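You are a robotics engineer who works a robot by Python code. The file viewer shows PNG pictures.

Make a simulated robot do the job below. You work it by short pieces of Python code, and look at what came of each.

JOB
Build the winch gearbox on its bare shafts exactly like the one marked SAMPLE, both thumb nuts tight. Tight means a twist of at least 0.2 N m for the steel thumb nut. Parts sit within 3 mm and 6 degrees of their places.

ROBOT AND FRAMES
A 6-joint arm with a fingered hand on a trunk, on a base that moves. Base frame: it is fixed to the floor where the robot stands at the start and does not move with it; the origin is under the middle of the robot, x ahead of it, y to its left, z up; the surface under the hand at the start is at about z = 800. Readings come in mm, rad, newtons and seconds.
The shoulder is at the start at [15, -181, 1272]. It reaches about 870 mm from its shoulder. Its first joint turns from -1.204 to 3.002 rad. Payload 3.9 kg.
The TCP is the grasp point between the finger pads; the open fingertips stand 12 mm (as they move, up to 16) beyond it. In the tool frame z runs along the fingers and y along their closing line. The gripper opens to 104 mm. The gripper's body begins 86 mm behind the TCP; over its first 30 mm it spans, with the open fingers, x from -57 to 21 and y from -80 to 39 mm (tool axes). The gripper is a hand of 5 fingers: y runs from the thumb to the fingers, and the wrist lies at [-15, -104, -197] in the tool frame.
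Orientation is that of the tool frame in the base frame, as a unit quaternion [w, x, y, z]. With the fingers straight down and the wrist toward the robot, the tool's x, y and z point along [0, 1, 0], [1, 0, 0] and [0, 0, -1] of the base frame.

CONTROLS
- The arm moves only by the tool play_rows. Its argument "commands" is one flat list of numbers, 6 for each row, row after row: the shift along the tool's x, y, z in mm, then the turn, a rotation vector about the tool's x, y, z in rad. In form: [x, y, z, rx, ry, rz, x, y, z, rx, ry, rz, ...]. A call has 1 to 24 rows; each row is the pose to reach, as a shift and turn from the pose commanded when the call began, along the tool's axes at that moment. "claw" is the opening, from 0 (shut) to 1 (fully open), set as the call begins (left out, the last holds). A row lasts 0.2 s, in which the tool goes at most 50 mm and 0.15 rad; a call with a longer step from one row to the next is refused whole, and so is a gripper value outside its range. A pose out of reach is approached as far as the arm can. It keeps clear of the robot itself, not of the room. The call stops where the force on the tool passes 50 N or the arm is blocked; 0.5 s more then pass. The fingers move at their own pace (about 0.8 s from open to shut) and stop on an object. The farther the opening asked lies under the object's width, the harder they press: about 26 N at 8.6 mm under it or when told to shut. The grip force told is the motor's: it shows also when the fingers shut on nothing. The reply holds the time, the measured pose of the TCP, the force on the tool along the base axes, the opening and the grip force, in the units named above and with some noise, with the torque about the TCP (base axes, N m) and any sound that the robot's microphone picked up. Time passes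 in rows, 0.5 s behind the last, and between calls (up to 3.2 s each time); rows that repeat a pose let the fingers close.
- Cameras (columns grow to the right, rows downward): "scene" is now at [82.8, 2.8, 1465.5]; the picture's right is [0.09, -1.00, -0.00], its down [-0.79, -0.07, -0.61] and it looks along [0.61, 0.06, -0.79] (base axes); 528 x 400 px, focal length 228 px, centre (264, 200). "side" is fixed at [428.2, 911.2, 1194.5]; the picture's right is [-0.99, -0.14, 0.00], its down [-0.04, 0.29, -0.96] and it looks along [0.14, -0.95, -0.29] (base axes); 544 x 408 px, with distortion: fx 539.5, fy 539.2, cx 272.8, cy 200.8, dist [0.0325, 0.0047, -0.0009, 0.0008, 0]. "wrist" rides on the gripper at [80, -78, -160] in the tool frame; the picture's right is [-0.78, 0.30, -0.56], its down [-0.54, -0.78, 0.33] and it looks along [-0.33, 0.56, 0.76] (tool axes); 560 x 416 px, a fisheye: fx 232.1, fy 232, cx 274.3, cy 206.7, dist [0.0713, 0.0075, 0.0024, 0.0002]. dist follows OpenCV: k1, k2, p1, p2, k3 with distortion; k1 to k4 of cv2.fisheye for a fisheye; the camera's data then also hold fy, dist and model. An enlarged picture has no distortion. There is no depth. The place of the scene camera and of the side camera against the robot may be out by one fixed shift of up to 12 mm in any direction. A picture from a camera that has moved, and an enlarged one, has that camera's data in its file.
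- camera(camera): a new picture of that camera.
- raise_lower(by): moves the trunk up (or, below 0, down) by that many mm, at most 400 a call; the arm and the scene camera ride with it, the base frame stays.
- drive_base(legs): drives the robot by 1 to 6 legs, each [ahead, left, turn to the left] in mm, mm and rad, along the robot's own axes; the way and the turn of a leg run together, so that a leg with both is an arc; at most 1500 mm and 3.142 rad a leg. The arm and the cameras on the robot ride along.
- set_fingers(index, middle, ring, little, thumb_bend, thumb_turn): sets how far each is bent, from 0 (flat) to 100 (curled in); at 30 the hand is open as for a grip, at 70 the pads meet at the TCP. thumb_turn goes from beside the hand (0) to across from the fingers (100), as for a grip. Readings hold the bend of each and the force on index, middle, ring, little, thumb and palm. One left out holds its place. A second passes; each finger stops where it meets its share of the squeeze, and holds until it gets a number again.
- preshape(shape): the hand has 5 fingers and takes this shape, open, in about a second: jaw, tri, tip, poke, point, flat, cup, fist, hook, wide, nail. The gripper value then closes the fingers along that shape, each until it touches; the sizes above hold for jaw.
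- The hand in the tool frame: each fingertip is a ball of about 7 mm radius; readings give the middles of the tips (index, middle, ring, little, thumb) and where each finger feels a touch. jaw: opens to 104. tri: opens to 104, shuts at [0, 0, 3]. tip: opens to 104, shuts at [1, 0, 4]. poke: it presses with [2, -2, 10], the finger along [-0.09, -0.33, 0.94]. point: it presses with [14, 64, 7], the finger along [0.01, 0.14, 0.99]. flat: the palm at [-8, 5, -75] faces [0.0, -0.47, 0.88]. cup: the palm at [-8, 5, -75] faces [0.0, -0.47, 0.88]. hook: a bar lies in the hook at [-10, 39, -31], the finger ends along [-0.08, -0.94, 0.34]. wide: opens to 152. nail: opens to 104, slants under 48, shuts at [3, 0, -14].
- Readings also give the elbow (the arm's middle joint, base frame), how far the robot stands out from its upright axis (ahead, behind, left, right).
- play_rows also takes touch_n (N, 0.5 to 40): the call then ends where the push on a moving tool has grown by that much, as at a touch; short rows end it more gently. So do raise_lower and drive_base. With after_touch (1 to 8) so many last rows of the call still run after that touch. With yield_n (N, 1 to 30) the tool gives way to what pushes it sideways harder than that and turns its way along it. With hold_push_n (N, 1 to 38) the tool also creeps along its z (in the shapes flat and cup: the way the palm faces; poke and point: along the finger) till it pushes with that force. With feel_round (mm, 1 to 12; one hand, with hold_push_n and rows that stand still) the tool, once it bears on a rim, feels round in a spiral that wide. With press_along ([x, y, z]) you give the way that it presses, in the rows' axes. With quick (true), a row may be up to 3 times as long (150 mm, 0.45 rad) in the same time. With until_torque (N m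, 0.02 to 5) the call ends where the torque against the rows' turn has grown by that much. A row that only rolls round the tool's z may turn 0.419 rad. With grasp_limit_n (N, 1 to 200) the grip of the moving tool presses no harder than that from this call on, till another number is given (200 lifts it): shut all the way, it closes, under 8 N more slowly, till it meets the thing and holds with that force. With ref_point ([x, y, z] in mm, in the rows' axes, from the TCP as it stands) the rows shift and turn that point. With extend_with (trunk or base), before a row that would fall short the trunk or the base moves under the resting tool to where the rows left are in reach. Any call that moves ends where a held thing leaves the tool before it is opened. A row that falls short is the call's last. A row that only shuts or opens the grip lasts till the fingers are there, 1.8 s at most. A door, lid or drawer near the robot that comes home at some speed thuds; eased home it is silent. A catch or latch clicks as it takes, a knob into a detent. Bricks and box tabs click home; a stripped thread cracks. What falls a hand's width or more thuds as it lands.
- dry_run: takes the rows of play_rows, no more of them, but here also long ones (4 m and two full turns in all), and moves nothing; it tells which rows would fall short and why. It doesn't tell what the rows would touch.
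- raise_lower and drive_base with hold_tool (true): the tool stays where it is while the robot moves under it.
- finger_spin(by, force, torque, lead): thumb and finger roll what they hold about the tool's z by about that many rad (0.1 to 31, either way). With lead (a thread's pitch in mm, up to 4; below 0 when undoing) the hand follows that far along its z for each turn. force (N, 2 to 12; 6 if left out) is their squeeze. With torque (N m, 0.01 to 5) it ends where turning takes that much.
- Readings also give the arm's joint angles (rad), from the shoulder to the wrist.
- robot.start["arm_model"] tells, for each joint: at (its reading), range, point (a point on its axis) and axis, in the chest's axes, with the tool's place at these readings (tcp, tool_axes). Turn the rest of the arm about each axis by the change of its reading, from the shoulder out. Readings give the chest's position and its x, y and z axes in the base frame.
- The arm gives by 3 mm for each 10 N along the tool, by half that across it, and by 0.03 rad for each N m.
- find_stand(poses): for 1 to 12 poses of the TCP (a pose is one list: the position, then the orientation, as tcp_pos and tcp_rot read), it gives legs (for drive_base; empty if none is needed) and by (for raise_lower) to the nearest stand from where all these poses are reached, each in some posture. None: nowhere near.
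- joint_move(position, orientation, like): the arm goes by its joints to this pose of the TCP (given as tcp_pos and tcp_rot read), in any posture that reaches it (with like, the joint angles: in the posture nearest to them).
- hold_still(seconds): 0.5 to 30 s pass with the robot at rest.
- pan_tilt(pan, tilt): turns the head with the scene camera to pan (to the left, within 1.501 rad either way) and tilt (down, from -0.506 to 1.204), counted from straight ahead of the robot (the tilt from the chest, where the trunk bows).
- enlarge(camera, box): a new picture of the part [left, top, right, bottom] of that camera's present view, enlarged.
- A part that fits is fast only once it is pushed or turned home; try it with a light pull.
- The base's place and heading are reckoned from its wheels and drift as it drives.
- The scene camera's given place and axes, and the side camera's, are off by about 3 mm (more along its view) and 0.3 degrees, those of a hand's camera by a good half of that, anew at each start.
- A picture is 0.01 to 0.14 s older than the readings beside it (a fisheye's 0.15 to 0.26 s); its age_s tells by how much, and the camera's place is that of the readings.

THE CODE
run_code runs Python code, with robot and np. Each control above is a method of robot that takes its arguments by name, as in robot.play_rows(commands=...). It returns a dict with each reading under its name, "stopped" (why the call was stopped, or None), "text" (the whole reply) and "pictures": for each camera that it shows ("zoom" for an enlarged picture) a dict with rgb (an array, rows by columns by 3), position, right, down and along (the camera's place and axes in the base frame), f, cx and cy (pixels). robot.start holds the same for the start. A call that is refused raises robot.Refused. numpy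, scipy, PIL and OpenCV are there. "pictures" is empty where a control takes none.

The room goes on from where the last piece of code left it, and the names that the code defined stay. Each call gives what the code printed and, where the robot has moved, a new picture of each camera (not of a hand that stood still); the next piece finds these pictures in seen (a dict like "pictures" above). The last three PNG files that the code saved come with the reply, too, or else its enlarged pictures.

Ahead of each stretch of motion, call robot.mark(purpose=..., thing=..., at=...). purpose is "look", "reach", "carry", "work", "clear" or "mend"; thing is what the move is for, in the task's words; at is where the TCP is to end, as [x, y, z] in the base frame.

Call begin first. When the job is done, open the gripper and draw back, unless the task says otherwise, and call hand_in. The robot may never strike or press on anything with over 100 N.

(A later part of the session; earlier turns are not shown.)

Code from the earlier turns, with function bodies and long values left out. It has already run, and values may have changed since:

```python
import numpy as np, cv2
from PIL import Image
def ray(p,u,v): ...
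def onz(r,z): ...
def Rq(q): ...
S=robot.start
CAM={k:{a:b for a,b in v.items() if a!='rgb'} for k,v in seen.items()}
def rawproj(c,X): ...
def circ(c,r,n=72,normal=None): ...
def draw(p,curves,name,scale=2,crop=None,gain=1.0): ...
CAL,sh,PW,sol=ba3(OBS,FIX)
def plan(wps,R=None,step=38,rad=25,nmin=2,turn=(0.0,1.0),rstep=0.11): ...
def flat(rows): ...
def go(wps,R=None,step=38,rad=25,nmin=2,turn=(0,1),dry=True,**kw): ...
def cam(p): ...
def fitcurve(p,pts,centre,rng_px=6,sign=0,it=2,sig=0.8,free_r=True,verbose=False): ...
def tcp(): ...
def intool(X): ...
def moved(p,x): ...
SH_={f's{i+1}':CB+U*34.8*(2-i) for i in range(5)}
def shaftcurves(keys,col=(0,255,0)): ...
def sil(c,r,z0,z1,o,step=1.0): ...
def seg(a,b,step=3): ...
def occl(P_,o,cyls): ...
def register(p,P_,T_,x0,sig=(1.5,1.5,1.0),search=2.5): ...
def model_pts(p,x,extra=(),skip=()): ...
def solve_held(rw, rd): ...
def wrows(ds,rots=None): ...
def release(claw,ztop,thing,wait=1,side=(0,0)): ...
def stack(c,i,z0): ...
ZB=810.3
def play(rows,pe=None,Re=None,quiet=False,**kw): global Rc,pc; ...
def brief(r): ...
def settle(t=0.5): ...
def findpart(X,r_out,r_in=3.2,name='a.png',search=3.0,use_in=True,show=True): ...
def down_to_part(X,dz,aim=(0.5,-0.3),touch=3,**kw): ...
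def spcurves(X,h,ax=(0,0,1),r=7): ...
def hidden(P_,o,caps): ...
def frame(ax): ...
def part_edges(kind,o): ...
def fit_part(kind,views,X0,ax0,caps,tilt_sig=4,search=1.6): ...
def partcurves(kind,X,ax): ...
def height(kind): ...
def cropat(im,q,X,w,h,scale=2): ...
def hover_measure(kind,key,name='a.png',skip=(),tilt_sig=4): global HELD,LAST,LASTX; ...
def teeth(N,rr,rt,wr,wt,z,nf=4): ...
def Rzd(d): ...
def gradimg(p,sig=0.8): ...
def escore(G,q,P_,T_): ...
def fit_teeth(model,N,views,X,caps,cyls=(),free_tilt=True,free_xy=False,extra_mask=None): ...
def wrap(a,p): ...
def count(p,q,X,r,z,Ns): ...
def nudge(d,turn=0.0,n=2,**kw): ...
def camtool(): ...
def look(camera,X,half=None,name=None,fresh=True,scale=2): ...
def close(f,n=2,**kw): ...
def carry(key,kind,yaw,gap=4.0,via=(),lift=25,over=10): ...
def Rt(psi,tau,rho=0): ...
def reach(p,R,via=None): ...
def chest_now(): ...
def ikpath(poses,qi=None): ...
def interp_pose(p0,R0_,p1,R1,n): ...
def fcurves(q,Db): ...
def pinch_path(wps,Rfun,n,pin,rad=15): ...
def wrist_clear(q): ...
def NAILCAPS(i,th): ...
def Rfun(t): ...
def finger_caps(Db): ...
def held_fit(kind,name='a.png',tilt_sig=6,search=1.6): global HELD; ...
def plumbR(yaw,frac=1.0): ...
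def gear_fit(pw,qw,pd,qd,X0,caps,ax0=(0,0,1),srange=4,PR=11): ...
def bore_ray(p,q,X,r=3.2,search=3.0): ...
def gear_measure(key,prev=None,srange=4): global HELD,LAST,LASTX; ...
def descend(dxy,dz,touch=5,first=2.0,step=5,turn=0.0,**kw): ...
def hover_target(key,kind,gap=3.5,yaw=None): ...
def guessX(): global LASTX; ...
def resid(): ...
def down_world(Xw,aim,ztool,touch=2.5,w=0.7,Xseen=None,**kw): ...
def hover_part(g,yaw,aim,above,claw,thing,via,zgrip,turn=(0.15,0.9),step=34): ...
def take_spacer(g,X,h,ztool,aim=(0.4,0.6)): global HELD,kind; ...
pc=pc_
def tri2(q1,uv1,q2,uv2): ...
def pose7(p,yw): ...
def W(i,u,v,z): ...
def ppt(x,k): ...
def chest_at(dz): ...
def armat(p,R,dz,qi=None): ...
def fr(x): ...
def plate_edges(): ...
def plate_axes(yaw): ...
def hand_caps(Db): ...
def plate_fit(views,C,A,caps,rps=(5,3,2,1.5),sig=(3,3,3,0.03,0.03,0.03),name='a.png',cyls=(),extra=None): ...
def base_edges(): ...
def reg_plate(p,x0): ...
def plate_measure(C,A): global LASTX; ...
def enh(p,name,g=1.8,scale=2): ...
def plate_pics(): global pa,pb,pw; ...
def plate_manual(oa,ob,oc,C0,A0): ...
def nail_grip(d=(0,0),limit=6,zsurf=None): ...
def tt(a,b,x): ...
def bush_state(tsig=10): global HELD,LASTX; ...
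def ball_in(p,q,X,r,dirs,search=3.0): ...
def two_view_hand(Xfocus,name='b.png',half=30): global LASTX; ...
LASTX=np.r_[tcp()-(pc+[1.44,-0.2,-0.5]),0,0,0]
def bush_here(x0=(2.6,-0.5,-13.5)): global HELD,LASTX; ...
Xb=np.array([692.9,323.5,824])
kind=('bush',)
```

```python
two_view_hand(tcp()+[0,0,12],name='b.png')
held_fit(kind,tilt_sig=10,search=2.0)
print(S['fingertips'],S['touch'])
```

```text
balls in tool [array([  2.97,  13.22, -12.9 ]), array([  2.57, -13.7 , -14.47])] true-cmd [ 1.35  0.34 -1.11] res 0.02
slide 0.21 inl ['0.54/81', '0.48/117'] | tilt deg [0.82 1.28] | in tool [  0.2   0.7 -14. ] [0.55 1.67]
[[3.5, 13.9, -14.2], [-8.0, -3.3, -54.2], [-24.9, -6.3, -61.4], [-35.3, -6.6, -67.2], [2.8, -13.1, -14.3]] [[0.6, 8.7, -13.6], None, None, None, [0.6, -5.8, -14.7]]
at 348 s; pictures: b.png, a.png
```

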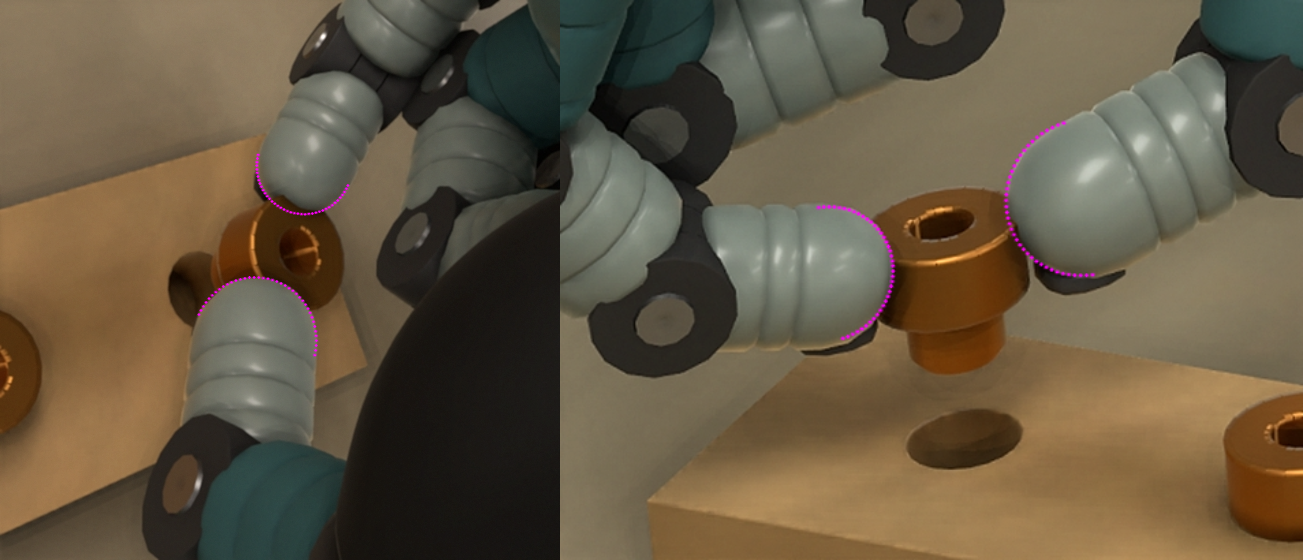

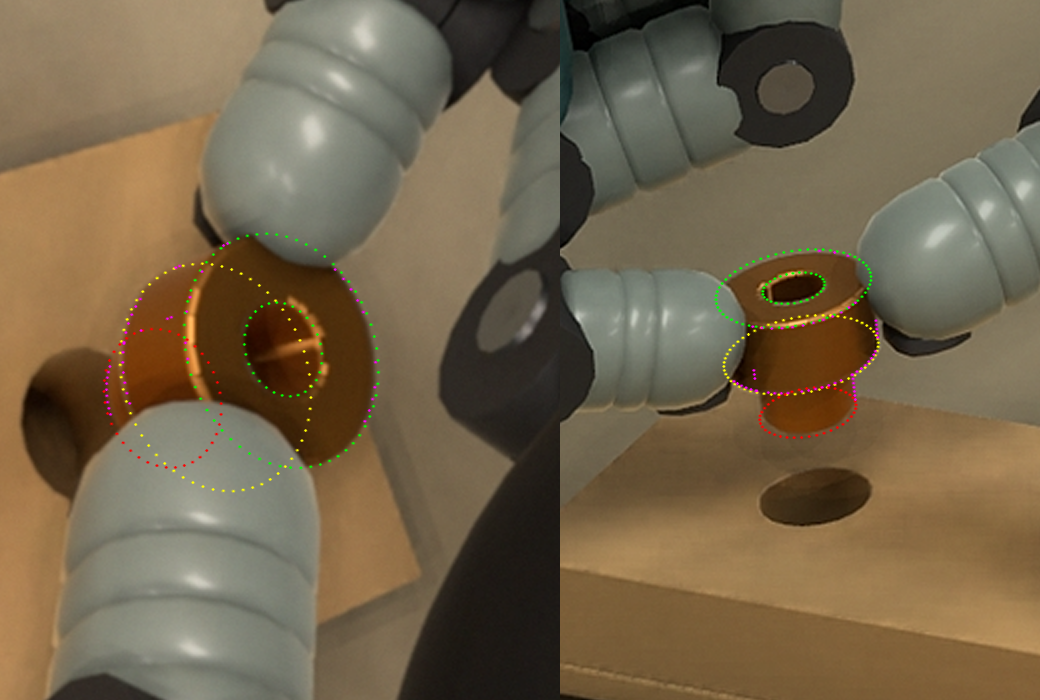

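```python
def headxy(z=-14.0,x0=(0.2,0.7),name='b.png',show=False):
    R=Rq(S['tcp_rot']);X=findpart(tcp()+R@np.array([x0[0],x0[1],z]),7.8,r_in=3.3,name=name,show=show,search=2.0);return intool(X)
a=headxy()
settle(2.0);print(S['finger forces'],S['touch'],S['fingertips'][0],S['fingertips'][4],S['width'],S['gripper_force'])
b=headxy(show=True)
```

```text
part [693.01 323.41 841.6 ] in tool [  0.21   0.47 -14.  ] score 2.75
[1.6, 0.0, 0.1, 0.1, 1.6, 0.0] [[0.6, 9.0, -14.0], None, None, None, [0.8, -6.9, -14.9]] [3.5, 13.9, -14.2] [2.8, -13.1, -14.3] 13.4 2.8
part [693.11 323.34 841.6 ] in tool [  0.23   0.49 -14.  ] score 2.72
at 350 s; pictures: scene, wrist, side, b.png
```

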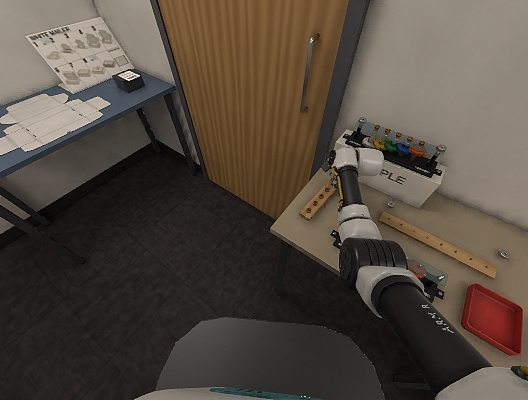

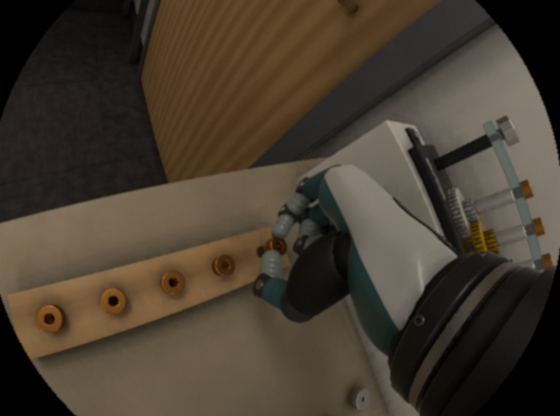

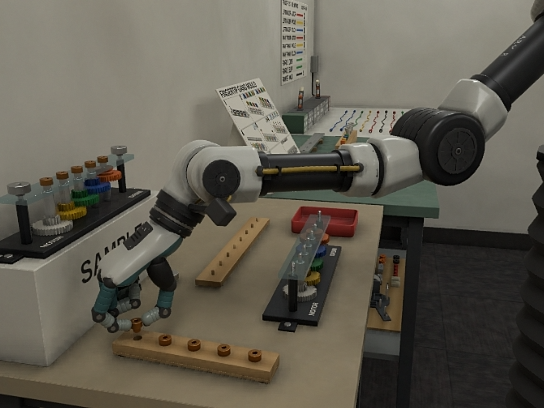

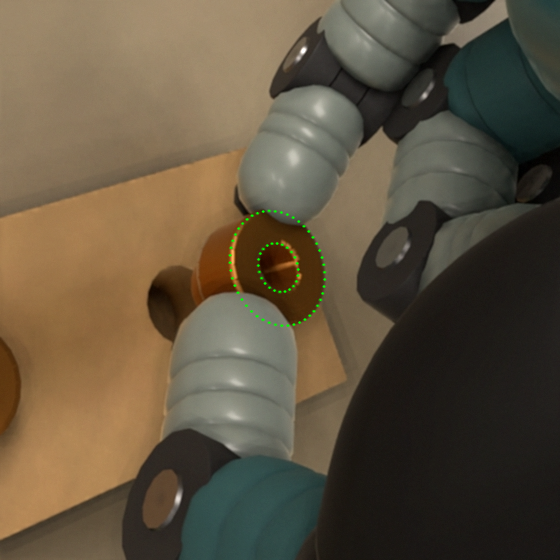

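```python
HELD=(np.array([0.2,0.55,-14.0]),np.array([0.005,0.02,-1.]));HELD=(HELD[0],HELD[1]/np.linalg.norm(HELD[1]))
TRUEOFF=np.array([1.3,0.15,-0.6])
t=hover_target('s5',kind,gap=4.0,yaw=5);print(t)
d=t[:2]-pc[:2];d/=np.linalg.norm(d)
wps=[[pc[0]+d[0]*8,pc[1]+d[1]*8,862],[pc[0]+d[0]*120,pc[1]+d[1]*120,t[2]+12],[t[0]-d[0]*45,t[1]-d[1]*45,t[2]+12],[t[0],t[1],t[2]+9],t]
rows,pe,Re=plan(wps,5,step=24,rad=28,turn=(0.1,0.85));print(len(rows),np.linalg.norm(np.diff(np.array(rows)[:,:3],axis=0),axis=1).round(0))
print(robot.dry_run(commands=flat(rows))['text'])
```

```text
[485.05  18.05 882.75]
22 [13. 20. 20. 20. 20. 20. 20. 20. 20. 20. 20. 20. 20. 20. 20. 20. 20. 20. 17. 10.  3.]
every row is in reach
fingertips at the last pose, as now bent (base frame): [[499.0, 22.0, 894.0], [483.0, 9.0, 934.0], [482.0, -8.0, 941.0], [482.0, -19.0, 947.0], [472.0, 19.0, 895.0]]
at 350 s; pictures: scene, wrist, side
```

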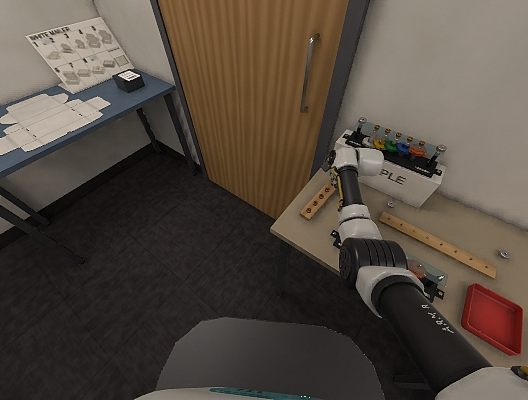

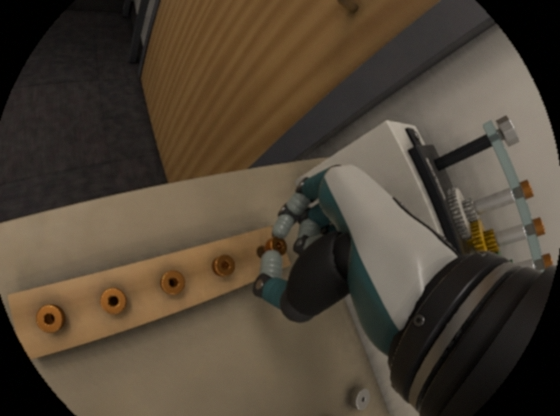

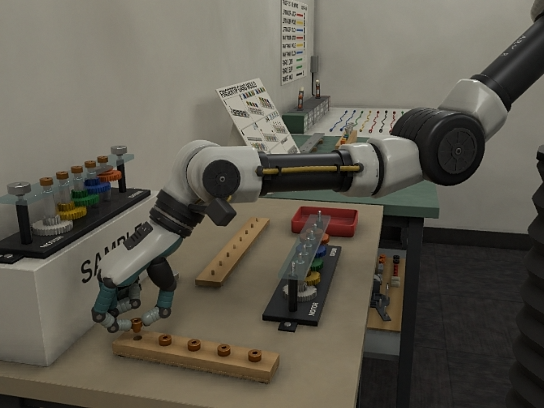

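```python
r=play(rows);settle();print(S['finger forces']);guessX();print(LASTX)
DONE_B=[]
def plate_pts(p,x,keys,extra=()):
    o=moved(p,x)['position'];PP_=[];TT_=[]
    t=np.linspace(0,2*np.pi,40,endpoint=False);Tc=np.stack([-np.sin(t),np.cos(t),0*t],1)
    ring=lambda c,r,z:np.stack([c[0]+r*np.cos(t),c[1]+r*np.sin(t),0*t+z],1)
    for k in keys:
        c=SH_[k]
        if k in DONE_B:
            PP_.append(ring(c,7.9,ZB+71));TT_.append(Tc);continue
        a,b=sil(c,3 if k[0]=='s' else 2.9,c[2]-(11 if k[0]=='s' else 11),c[2]-2,o,0.5);PP_.append(a);TT_.append(b)
        h=(c-o)[:2];h/=np.linalg.norm(h);far=(np.cos(t)*h[0]+np.sin(t)*h[1])>0.1
        if k[0]=='s':
            PP_.append(ring(c,1.6,c[2])[::2]);TT_.append(Tc[::2])
            PP_.append(ring(c,6.8,ZB+53.9));TT_.append(Tc)
    P_=np.concatenate(PP_);T_=np.concatenate(TT_)
    cr=dict(CAM['wrist']);raw=np.array([rawproj(cr,X+x[:3]) for X in P_])
    m=hidden(P_,o,finger_caps(x[:3]))|occl(P_,o,list(extra))
    R=Rq(S['tcp_rot']);T0=tcp()-x[:3]
    m|=hidden(P_,o,[(T0+R@np.array(a),T0+R@np.array(b),r_) for a,b,r_ in (((-8,-3,-54),(-8,18,-36),10),((-25,-6,-61),(-25,15,-42),10),((-8,18,-36),(-10,40,-55),10),((0,-30,-85),(-10,-30,-110),24))])
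    return P_[~m],T_[~m]
def hover_bush(key,keys=None,name='a.png',tilt_sig=5,half=60):
    global HELD,LASTX,LAST
    R=Rq(S['tcp_rot']);H=height(kind)
    Xg=tcp()+R@HELD[0]-LASTX[:3];ax=R@HELD[1]
    pw=look('wrist',(Xg+SH_[key])/2+LASTX[:3]+R@np.array([15,0,0]),half=half);pd=look('side',Xg-[0,0,H/2],half=30)
    P_,T_=plate_pts(pw,LASTX,keys or list(SH_),extra=[(Xg,(8.6 if kind[0]!='nut' else 14),Xg[2]-8,Xg[2]),(Xg,5.6,Xg[2]-H,Xg[2])])
    x1,Pm,inl=register(pw,P_,T_,LASTX,search=2.6);qw=moved(pw,x1);qd=cam(pd)
    Xg=tcp()+R@HELD[0]-x1[:3]
    X,ax,slide,pts=fit_part(kind,[(pw,qw),(pd,qd)],Xg,ax,finger_caps(x1[:3]),tilt_sig=tilt_sig)
    B=X-ax*H;LASTX=x1;HELD=(R.T@(X+slide+x1[:3]-tcp()),R.T@ax)
    LAST=dict(pw=pw,pd=pd,qw=qw,qd=qd,X=X,ax=ax,B=B,slide=slide)
    print('reg',x1[:3],'true-cmd',tcp()-x1[:3]-pc,'inl %.2f/%d'%(inl.mean(),len(inl)),'| slide',slide,'inl',[('%.2f/%d'%(m.mean(),len(m))) for _,m in pts],'| tilt deg',np.degrees(ax[:2]),'| in tool',HELD[0])
    print('bottom off shaft',B-SH_[key],'top off',X-SH_[key])
    a=draw(qw,shaftcurves(SH_,(0,255,255))+partcurves(kind,X+slide,ax)+[(Pm[inl],(255,0,255)),(pts[0][0][pts[0][1]],(255,0,255))],None,gain=1.5)
    b=draw(qd,shaftcurves(SH_,(0,255,255))+partcurves(kind,X,ax)+[(pts[1][0][pts[1][1]],(255,0,255))],None,gain=1.3)
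    Image.fromarray(np.hstack([cropat(a,qw,(X+SH_[key])/2+R@np.array([15,0,0]),900,820),cropat(b,qd,X-ax*H/2,520,820)])).save(name)
    return B-SH_[key]
off=hover_bush('s5')
```

```text
t 355.8 | pos [484.1, 16.8, 879.6] cmd [485.05  18.05 882.75] | F [-0.2, -0.3, 0.5] | w 13.6 gf 3.2 ff [1.9, 0.0, 0.1, 0.0, 1.8, 0.0] | tips [3.4, 12.9, -14.0] [2.8, -13.1, -14.3]
   > touch: [[-0.2, 8.2, -9.9], -, -, -, [0.0, -7.2, -12.3]]
[1.9, 0.1, 0.0, 0.0, 1.9, 0.0]
[-1.85 -1.7  -2.55  0.    0.    0.  ]
reg [-1.72 -1.52 -1.67] true-cmd [ 1.18 -0.04 -1.48] inl 0.38/224 | slide [-0.09  0.07 -0.09] inl ['0.38/79', '0.58/113'] | tilt deg [ 1.01 -2.06] | in tool [  0.27  -0.7  -14.76]
bottom off shaft [-1.32  0.31  3.97] top off [-1.05 -0.23 18.96]
at 356 s; pictures: scene, wrist, side, a.png
```

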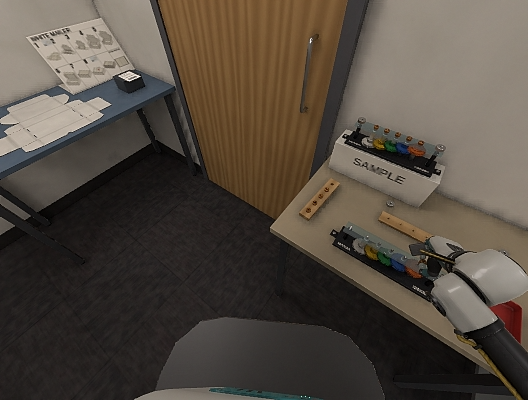

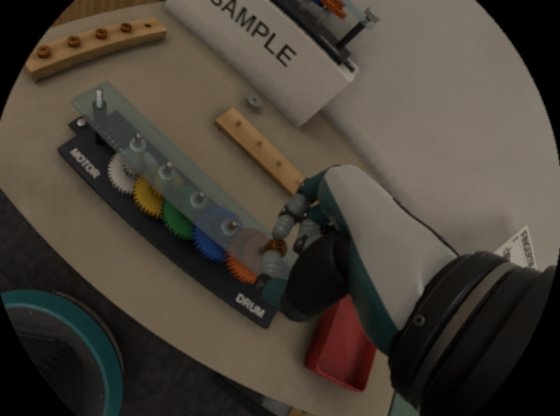

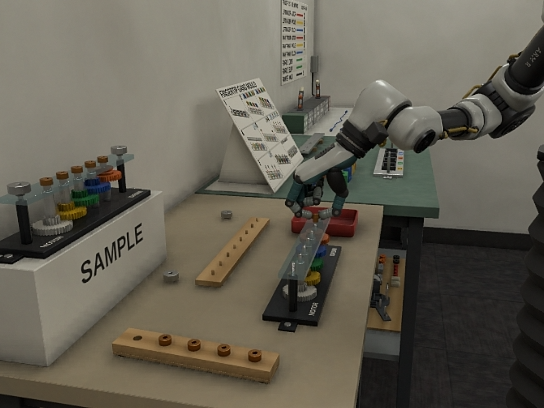

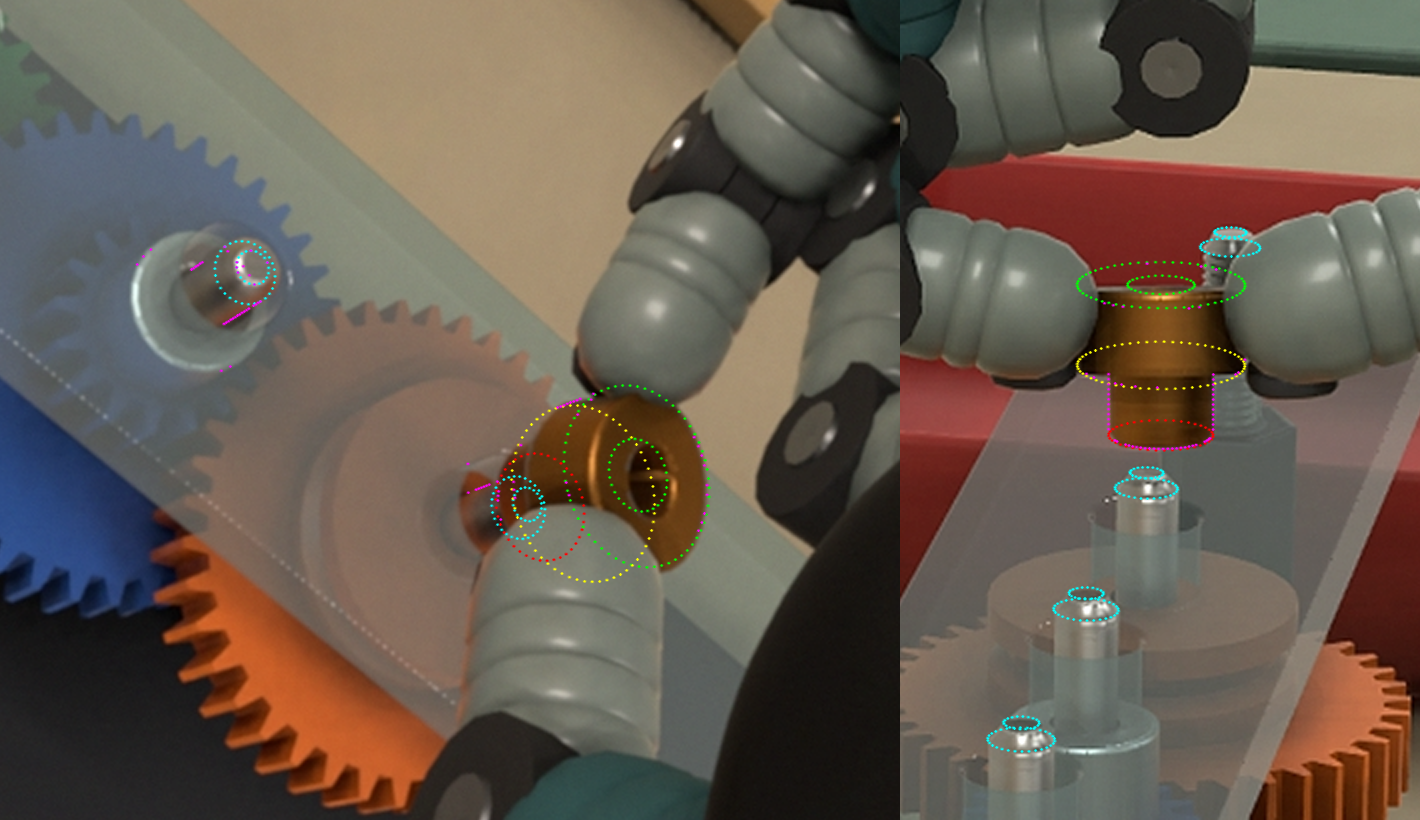

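```python
a=np.radians(17)
HELD=(np.array([-0.8,-0.5,-14.2]),np.array([-np.sin(a),0,-np.cos(a)]))
off=hover_bush('s5',tilt_sig=10)
print(HELD,np.degrees(np.arcsin(HELD[1][:2])))
```

```text
reg [-1.89 -1.5  -1.47] true-cmd [ 1.35 -0.06 -1.68] inl 0.41/223 | slide [ 0.29 -0.25  0.29] inl ['0.45/85', '0.65/112'] | tilt deg [  2.53 -15.19] | in tool [ -1.76  -0.33 -14.38]
bottom off shaft [-1.38  2.07  3.55] top off [-0.72 -1.9  18.  ]
(array([ -1.76,  -0.33, -14.38]), array([-0.27,  0.03, -0.96])) [-15.47   1.45]
at 356 s; pictures: a.png
```

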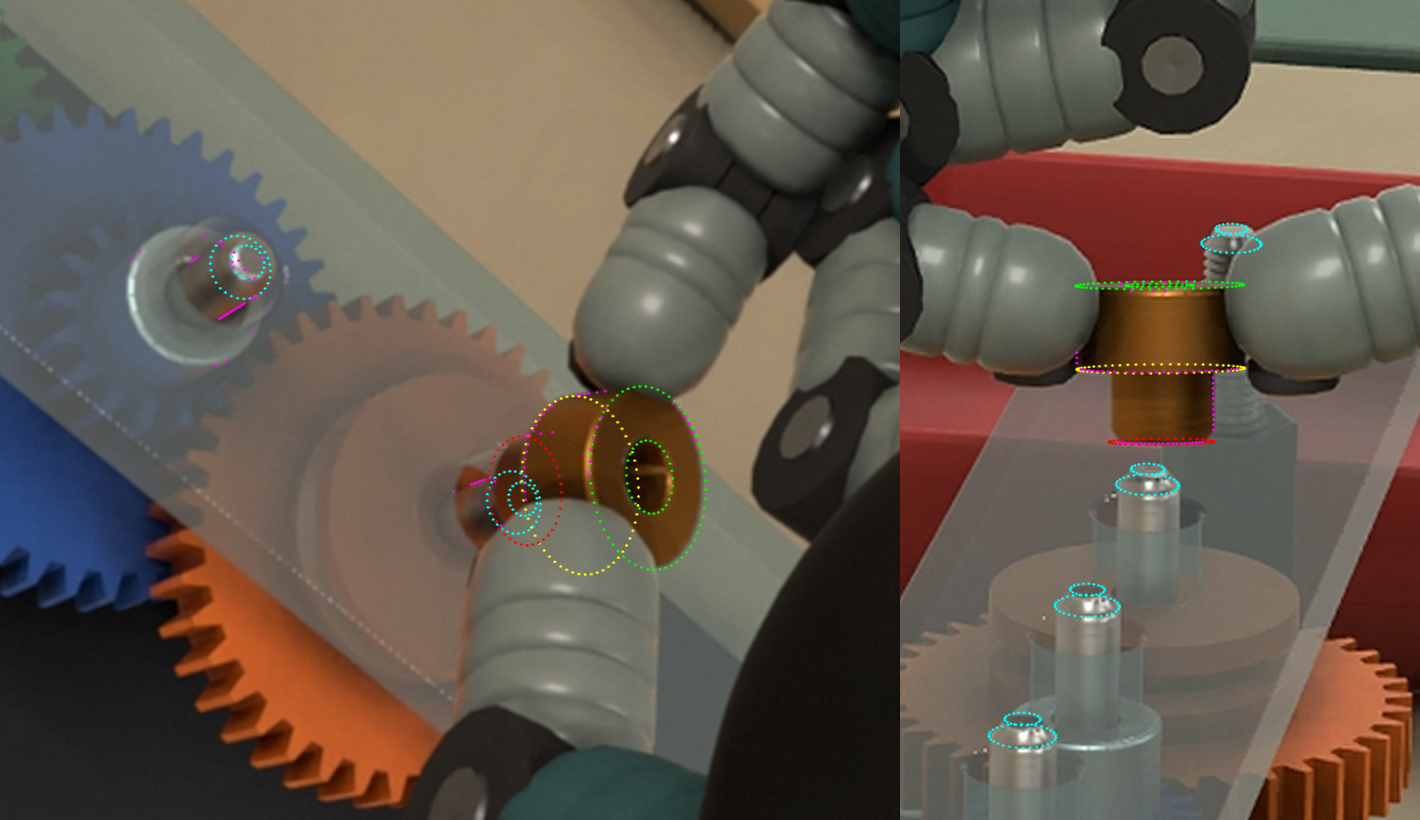

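```python
for yw in (5,0,-5):
  for fr in (1.0,0.7):
    R=plumbR(yw,fr);t=hover_target('s5',kind,gap=3.0,yaw=R)
    print(yw,fr,t,reach(t,R),reach(t-[0,0,14],R))
print(S['joint angles'],robot.start['arm_model'])
```

```text
5 1.0 [486.17  16.13 881.44] ok ok
5 0.7 [486.18  16.08 881.26] ok ok
0 1.0 [485.99  16.06 881.44] ok ok
0 0.7 [485.99  16.01 881.26] ok ok
-5 1.0 [485.8   16.01 881.44] ok ok
-5 0.7 [485.8   15.96 881.26] ok ok
[-0.419, 0.862, 0.0, 2.251, 0.241, -1.201, 0.951] {'at': [0.40212, 0.86307, 0.0, 2.3082, -2.28882, 1.80345, -2.59042], 'range': [[-1.15192, 2.96706], [-0.40143, 2.56563], [0.0, 0.0], [0.03491, 2.51327], [-2.86234, 2.86234], [-2.00713, 2.00713], [-3.00197, 3.00197]], 'point': [[39.4, -107.6, 1.4], [39.4, -177.3, 1.6], [64.7, -252.9, -57.5], [151.1, -429.3, -183.8], [224.7, -396.4, -122.2], [304.3, -238.2, -0.1], [338.3, -238.4, -43.3]], 'axis': [[-0.0001, -1.0, 0.0032], [-0.9201, -0.0012, -0.3918], [0.0, 0.0, 0.0], [-0.2977, -0.6479, 0.7012], [0.5098, 0.5131, 0.6906], [-0.4119, 0.8503, -0.3276], [0.6174, -0.004, -0.7867]], 'slides': [False, False, False, False, False, False, False], 'tcp': [412.6, -224.2, -195.3], 'tool_axes': [[0.0, 1.0, -0.0051], [0.9998, 0.0001, 0.0196], [0.0196, -0.0051, -0.9998]]}
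at 356 s; pictures: scene, wrist, side
```

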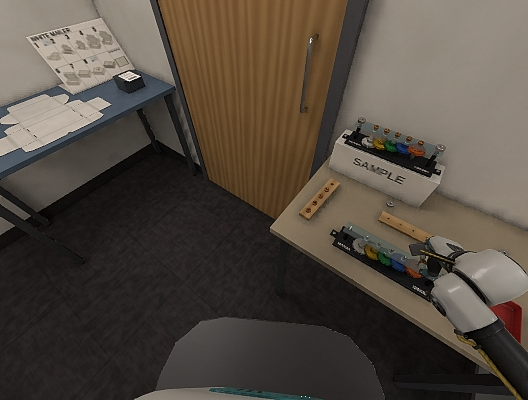

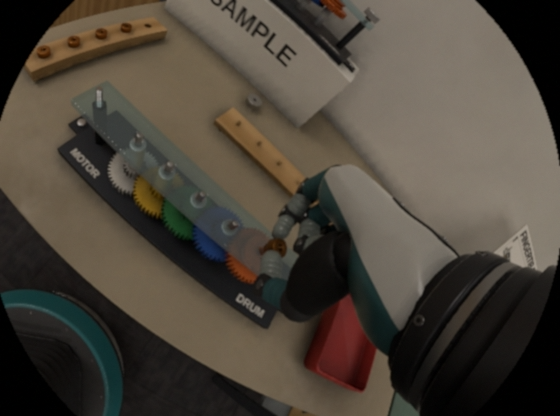

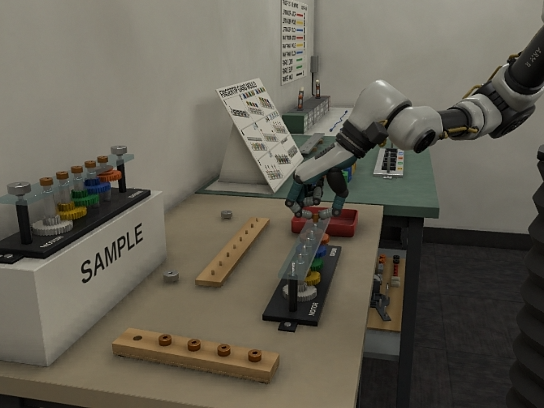

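```python
TRUEOFF=np.array([1.35,0.0,-1.4])
R=plumbR(5,1.0);t=hover_target('s5',kind,gap=3.8,yaw=R)
robot.mark(purpose='carry',thing='bronze bushing',at=[float(t[0]),float(t[1]),868.0])
r=go([t],R=R,nmin=6);settle();print(S['finger forces']);guessX();print(LASTX)
off=hover_bush('s5',tilt_sig=10);print(np.degrees(np.arcsin(HELD[1][:2])))
```

```text
t 358.0 | pos [487.8, 16.3, 879.5] cmd [486.12  16.28 883.04] | F [-0.2, 0.5, 0.2] | w 13.6 gf 3.3 ff [1.8, 0.0, 0.0, 0.0, 1.7, 0.0] | tips [3.4, 12.9, -14.0] [2.8, -13.1, -14.3]
   > touch: [[-0.3, 8.1, -10.3], -, -, -, [-0.1, -7.3, -11.0]]
[1.8, 0.0, 0.0, 0.0, 1.8, 0.0]
[ 0.23  0.02 -2.14  0.    0.    0.  ]
reg [-0.27 -1.37 -1.09] true-cmd [ 1.85  1.38 -2.44] inl 0.36/261 | slide [ 0.12 -0.15  0.23] inl ['0.53/79', '0.57/110'] | tilt deg [-0.83  2.03] | in tool [ -1.8   -0.02 -14.01]
bottom off shaft [0.92 0.88 2.2 ] top off [ 0.7   1.41 17.19]
[-13.35   0.87]
at 359 s; pictures: scene, wrist, side, a.png
```

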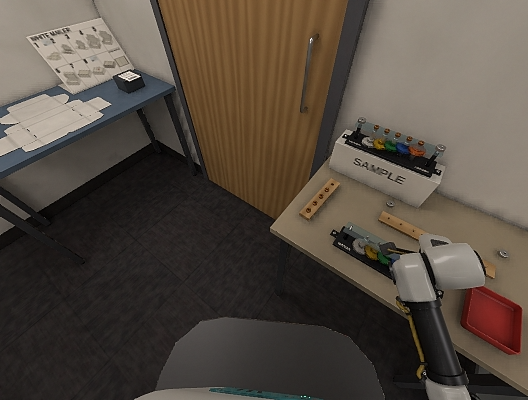

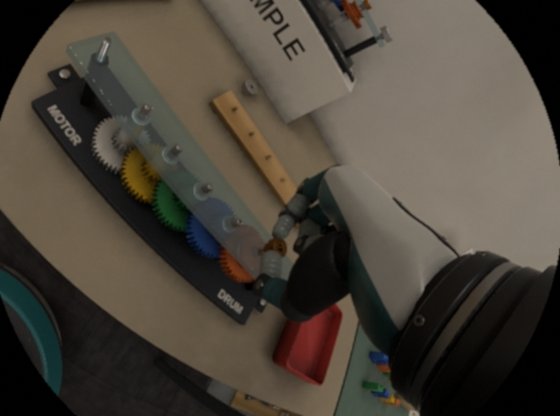

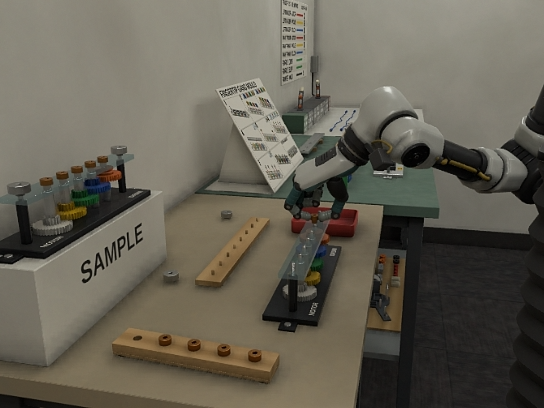

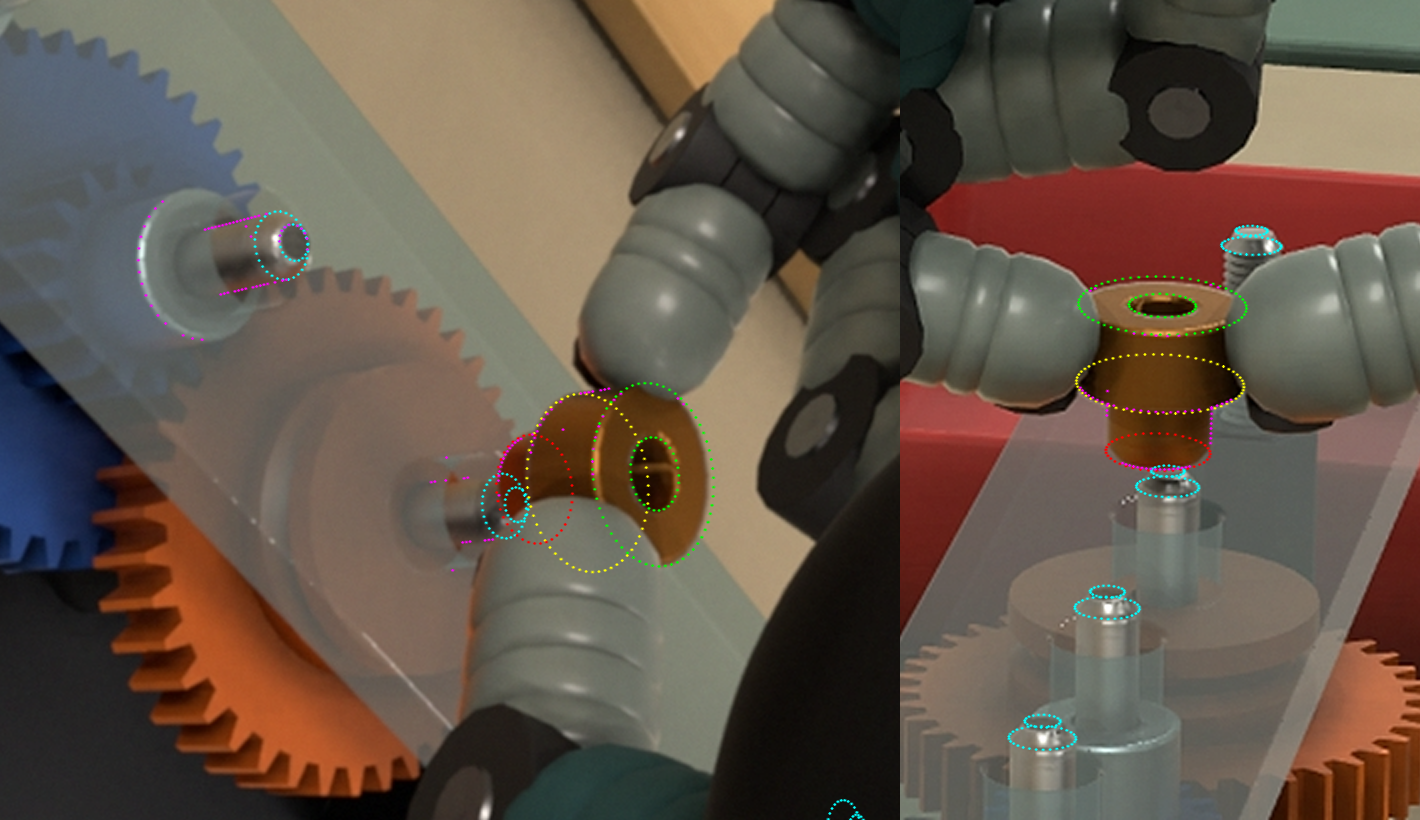

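```python
r=descend((-0.65,-0.45),11.5,touch=2.0,first=1.5,step=3);settle();print(S['finger forces'],S['mean force'],S['touch'])
pw=look('wrist',SH_['s5']+[0,8,0],half=45,name='b.png');pd=look('side',SH_['s5'],half=25,name='c.png')
```

```text
t 360.4 | pos [486.5, 16.5, 870.5] cmd [485.47  15.83 874.04] | F [-1.2, 0.1, -0.6] | w 13.1 gf 3.3 ff [1.1, 0.1, 0.0, 0.1, 1.9, 0.0] | tips [2.9, 14.5, -13.5] [2.0, -13.4, -14.9]
   > touch: [[-0.2, 7.1, -11.5], -, -, -, [-0.7, -6.3, -8.8]]
   > stopped in row 6: the force on the tool changed by as much as was asked; the commanded pose now lies on the row's line, as far along as the tool got
[1.4, 0.0, 0.1, 0.0, 2.3, 0.0] [-0.68, -0.47, -0.17] [[0.0, 7.6, -11.2], None, None, None, [-0.2, -6.4, -9.4]]
at 361 s; pictures: scene, wrist, side, b.png, c.png
```

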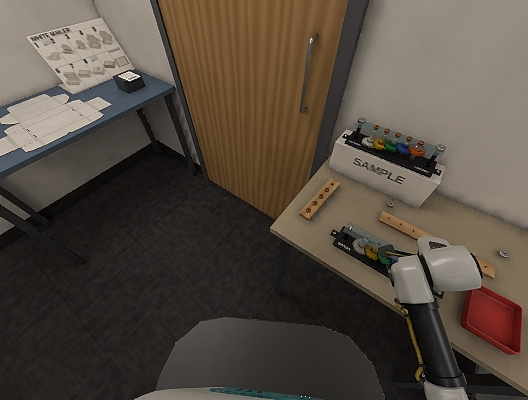

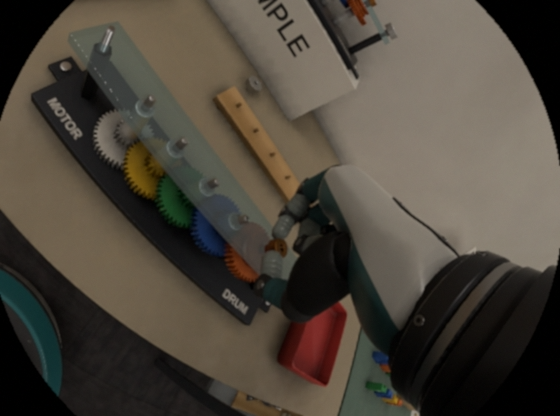

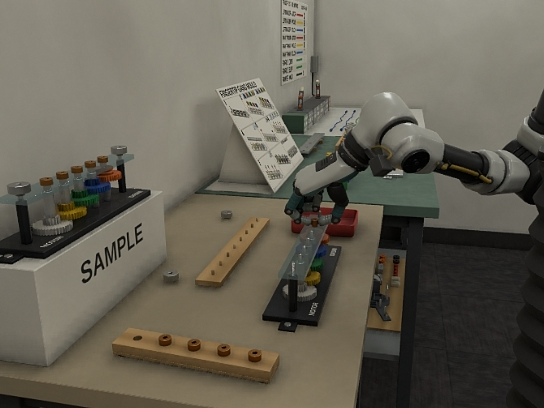

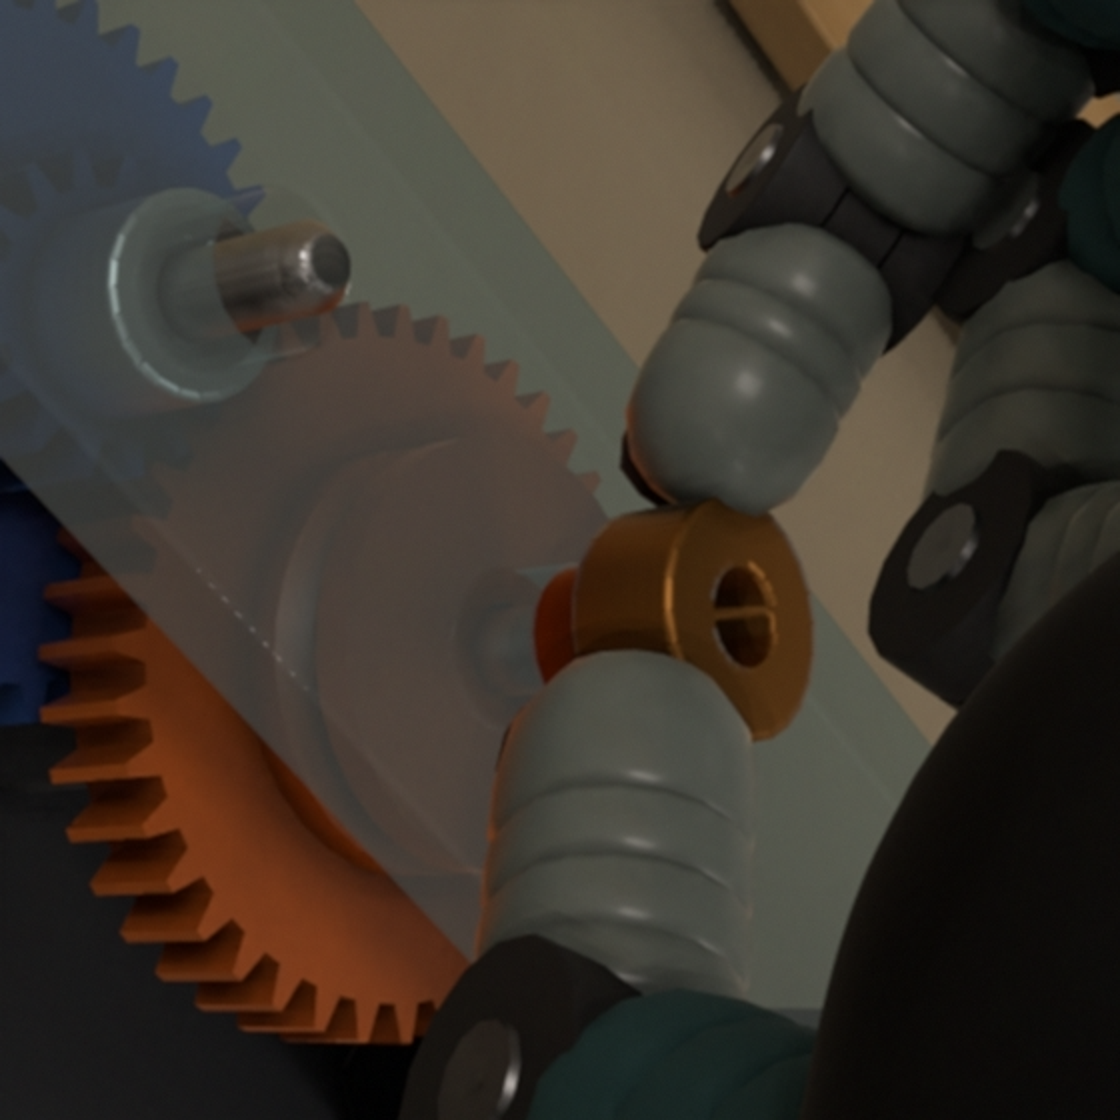

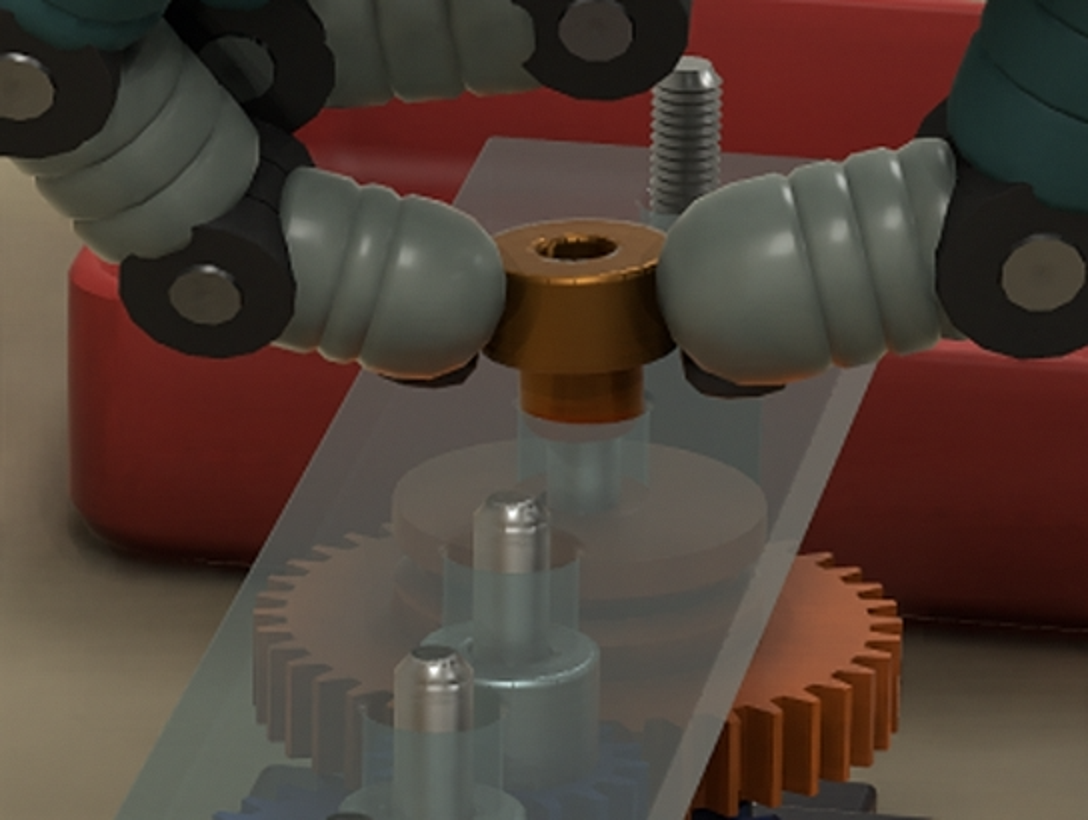

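```python
r=play(wrows([[-0.3,-0.2,-1.2],[-0.3,-0.2,-2.4],[-0.3,-0.2,-3.6]]),touch_n=3);settle();print(S['finger forces'],S['mean force'],S['touch'])
pd=look('side',SH_['s5'],half=25)
draw(cam(pd),[circ(SH_['s5']*[1,1,0]+[0,0,ZB+71],8,50),(circ(SH_['s5']*[1,1,0]+[0,0,ZB+63],8,50),(255,255,0))],'c.png',gain=1.3)
```

```text
t 361.8 | pos [486.7, 14.5, 866.5] cmd [485.17  15.63 870.44] | F [-0.7, 0.3, 0.4] | w 13.0 gf 2.8 ff [1.5, 0.0, 0.1, 0.1, 2.7, 0.1] | tips [3.0, 13.6, -13.6] [2.0, -13.4, -14.9]
   > touch: [[0.1, 7.7, -10.5], -, -, -, [-0.4, -8.0, -9.4]]
[1.3, 0.0, 0.1, 0.0, 2.7, 0.0] [-0.68, -0.57, 0.39] [[0.1, 7.9, -9.6], None, None, None, [0.5, -7.4, -8.6]]
at 362 s; pictures: scene, wrist, side, c.png
```

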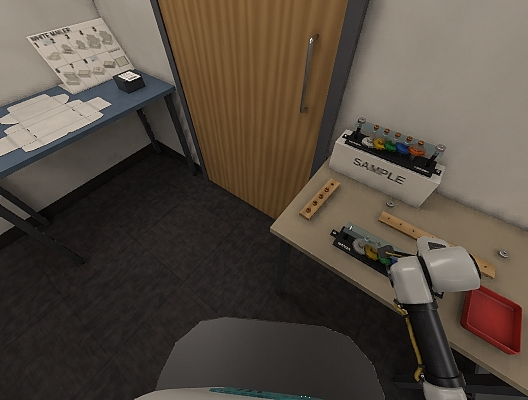

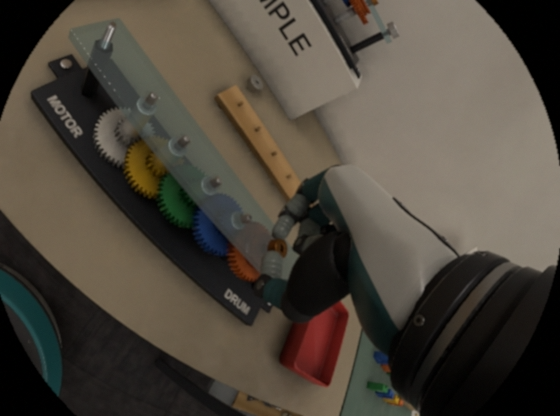

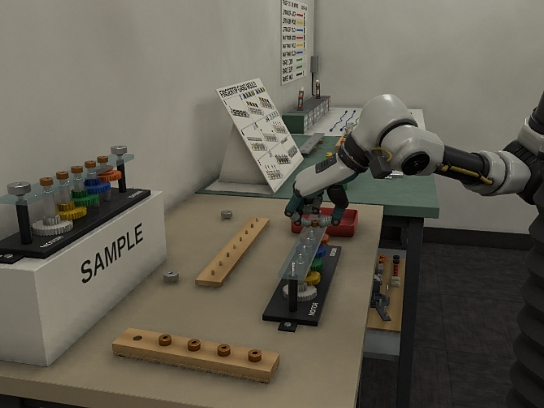

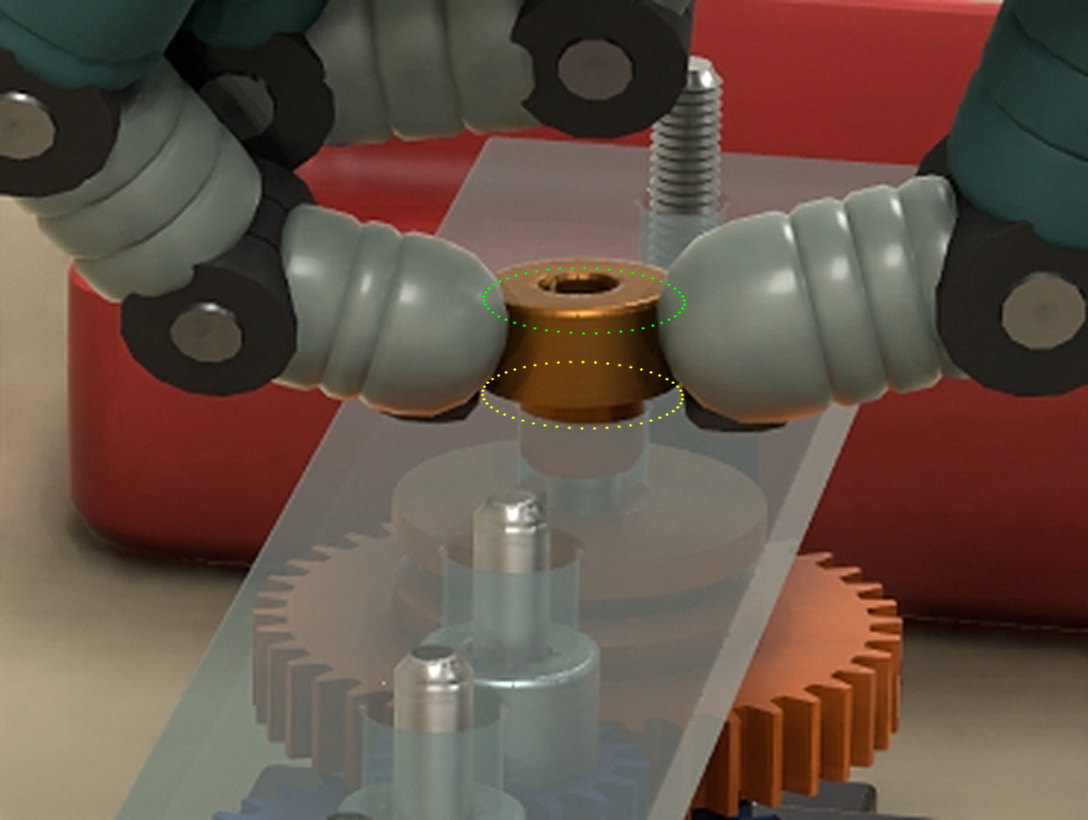

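```python
print({k:PW[k] for k in PW if k.startswith('b')})
BW={}
for k in ('b1','b2','b3','b4'):
    X=np.array(PW[k],float);X[2]=826.6
    p=look('side',X,half=20);q=cam(p)
    uv=fitcurve(q,circ(X,7.8,80),X,rng_px=14,it=4);X2=onz(ray(q,*uv),826.6)
    BW[k]=X2;print(k,X,X2)
    if k in('b1','b4'): draw(q,[circ(X2,7.8,60),circ(X2,3.3,30),(circ(X,7.8,40),(255,0,0))],'b.png' if k=='b1' else 'c.png',scale=1,gain=1.3)
```

```text
{'b0': array([694.23, 325.53, 826.7 ]), 'b1': array([654.77, 331.88, 826.68]), 'b2': array([615.27, 338.24, 826.68]), 'b3': array([575.76, 344.76, 826.7 ]), 'b4': array([536.26, 350.97, 826.68]), 'baseFR': array([518.56, -59.5 , 809.42]), 'baseNR': array([440.45, -52.46, 809.44]), 'blue': array([ 694.17, -133.6 ,  818.58]), 'bsFL': array([721.33, 341.28, 818.04]), 'bsNL': array([514.58, 373.78, 818.14])}
b1 [654.77 331.88 826.6 ] [653.71 331.25 826.6 ]
b2 [615.27 338.24 826.6 ] [614.34 337.68 826.6 ]
b3 [575.76 344.76 826.6 ] [574.89 344.15 826.6 ]
b4 [536.26 350.97 826.6 ] [535.5  350.74 826.6 ]
at 362 s; pictures: b.png, c.png
```

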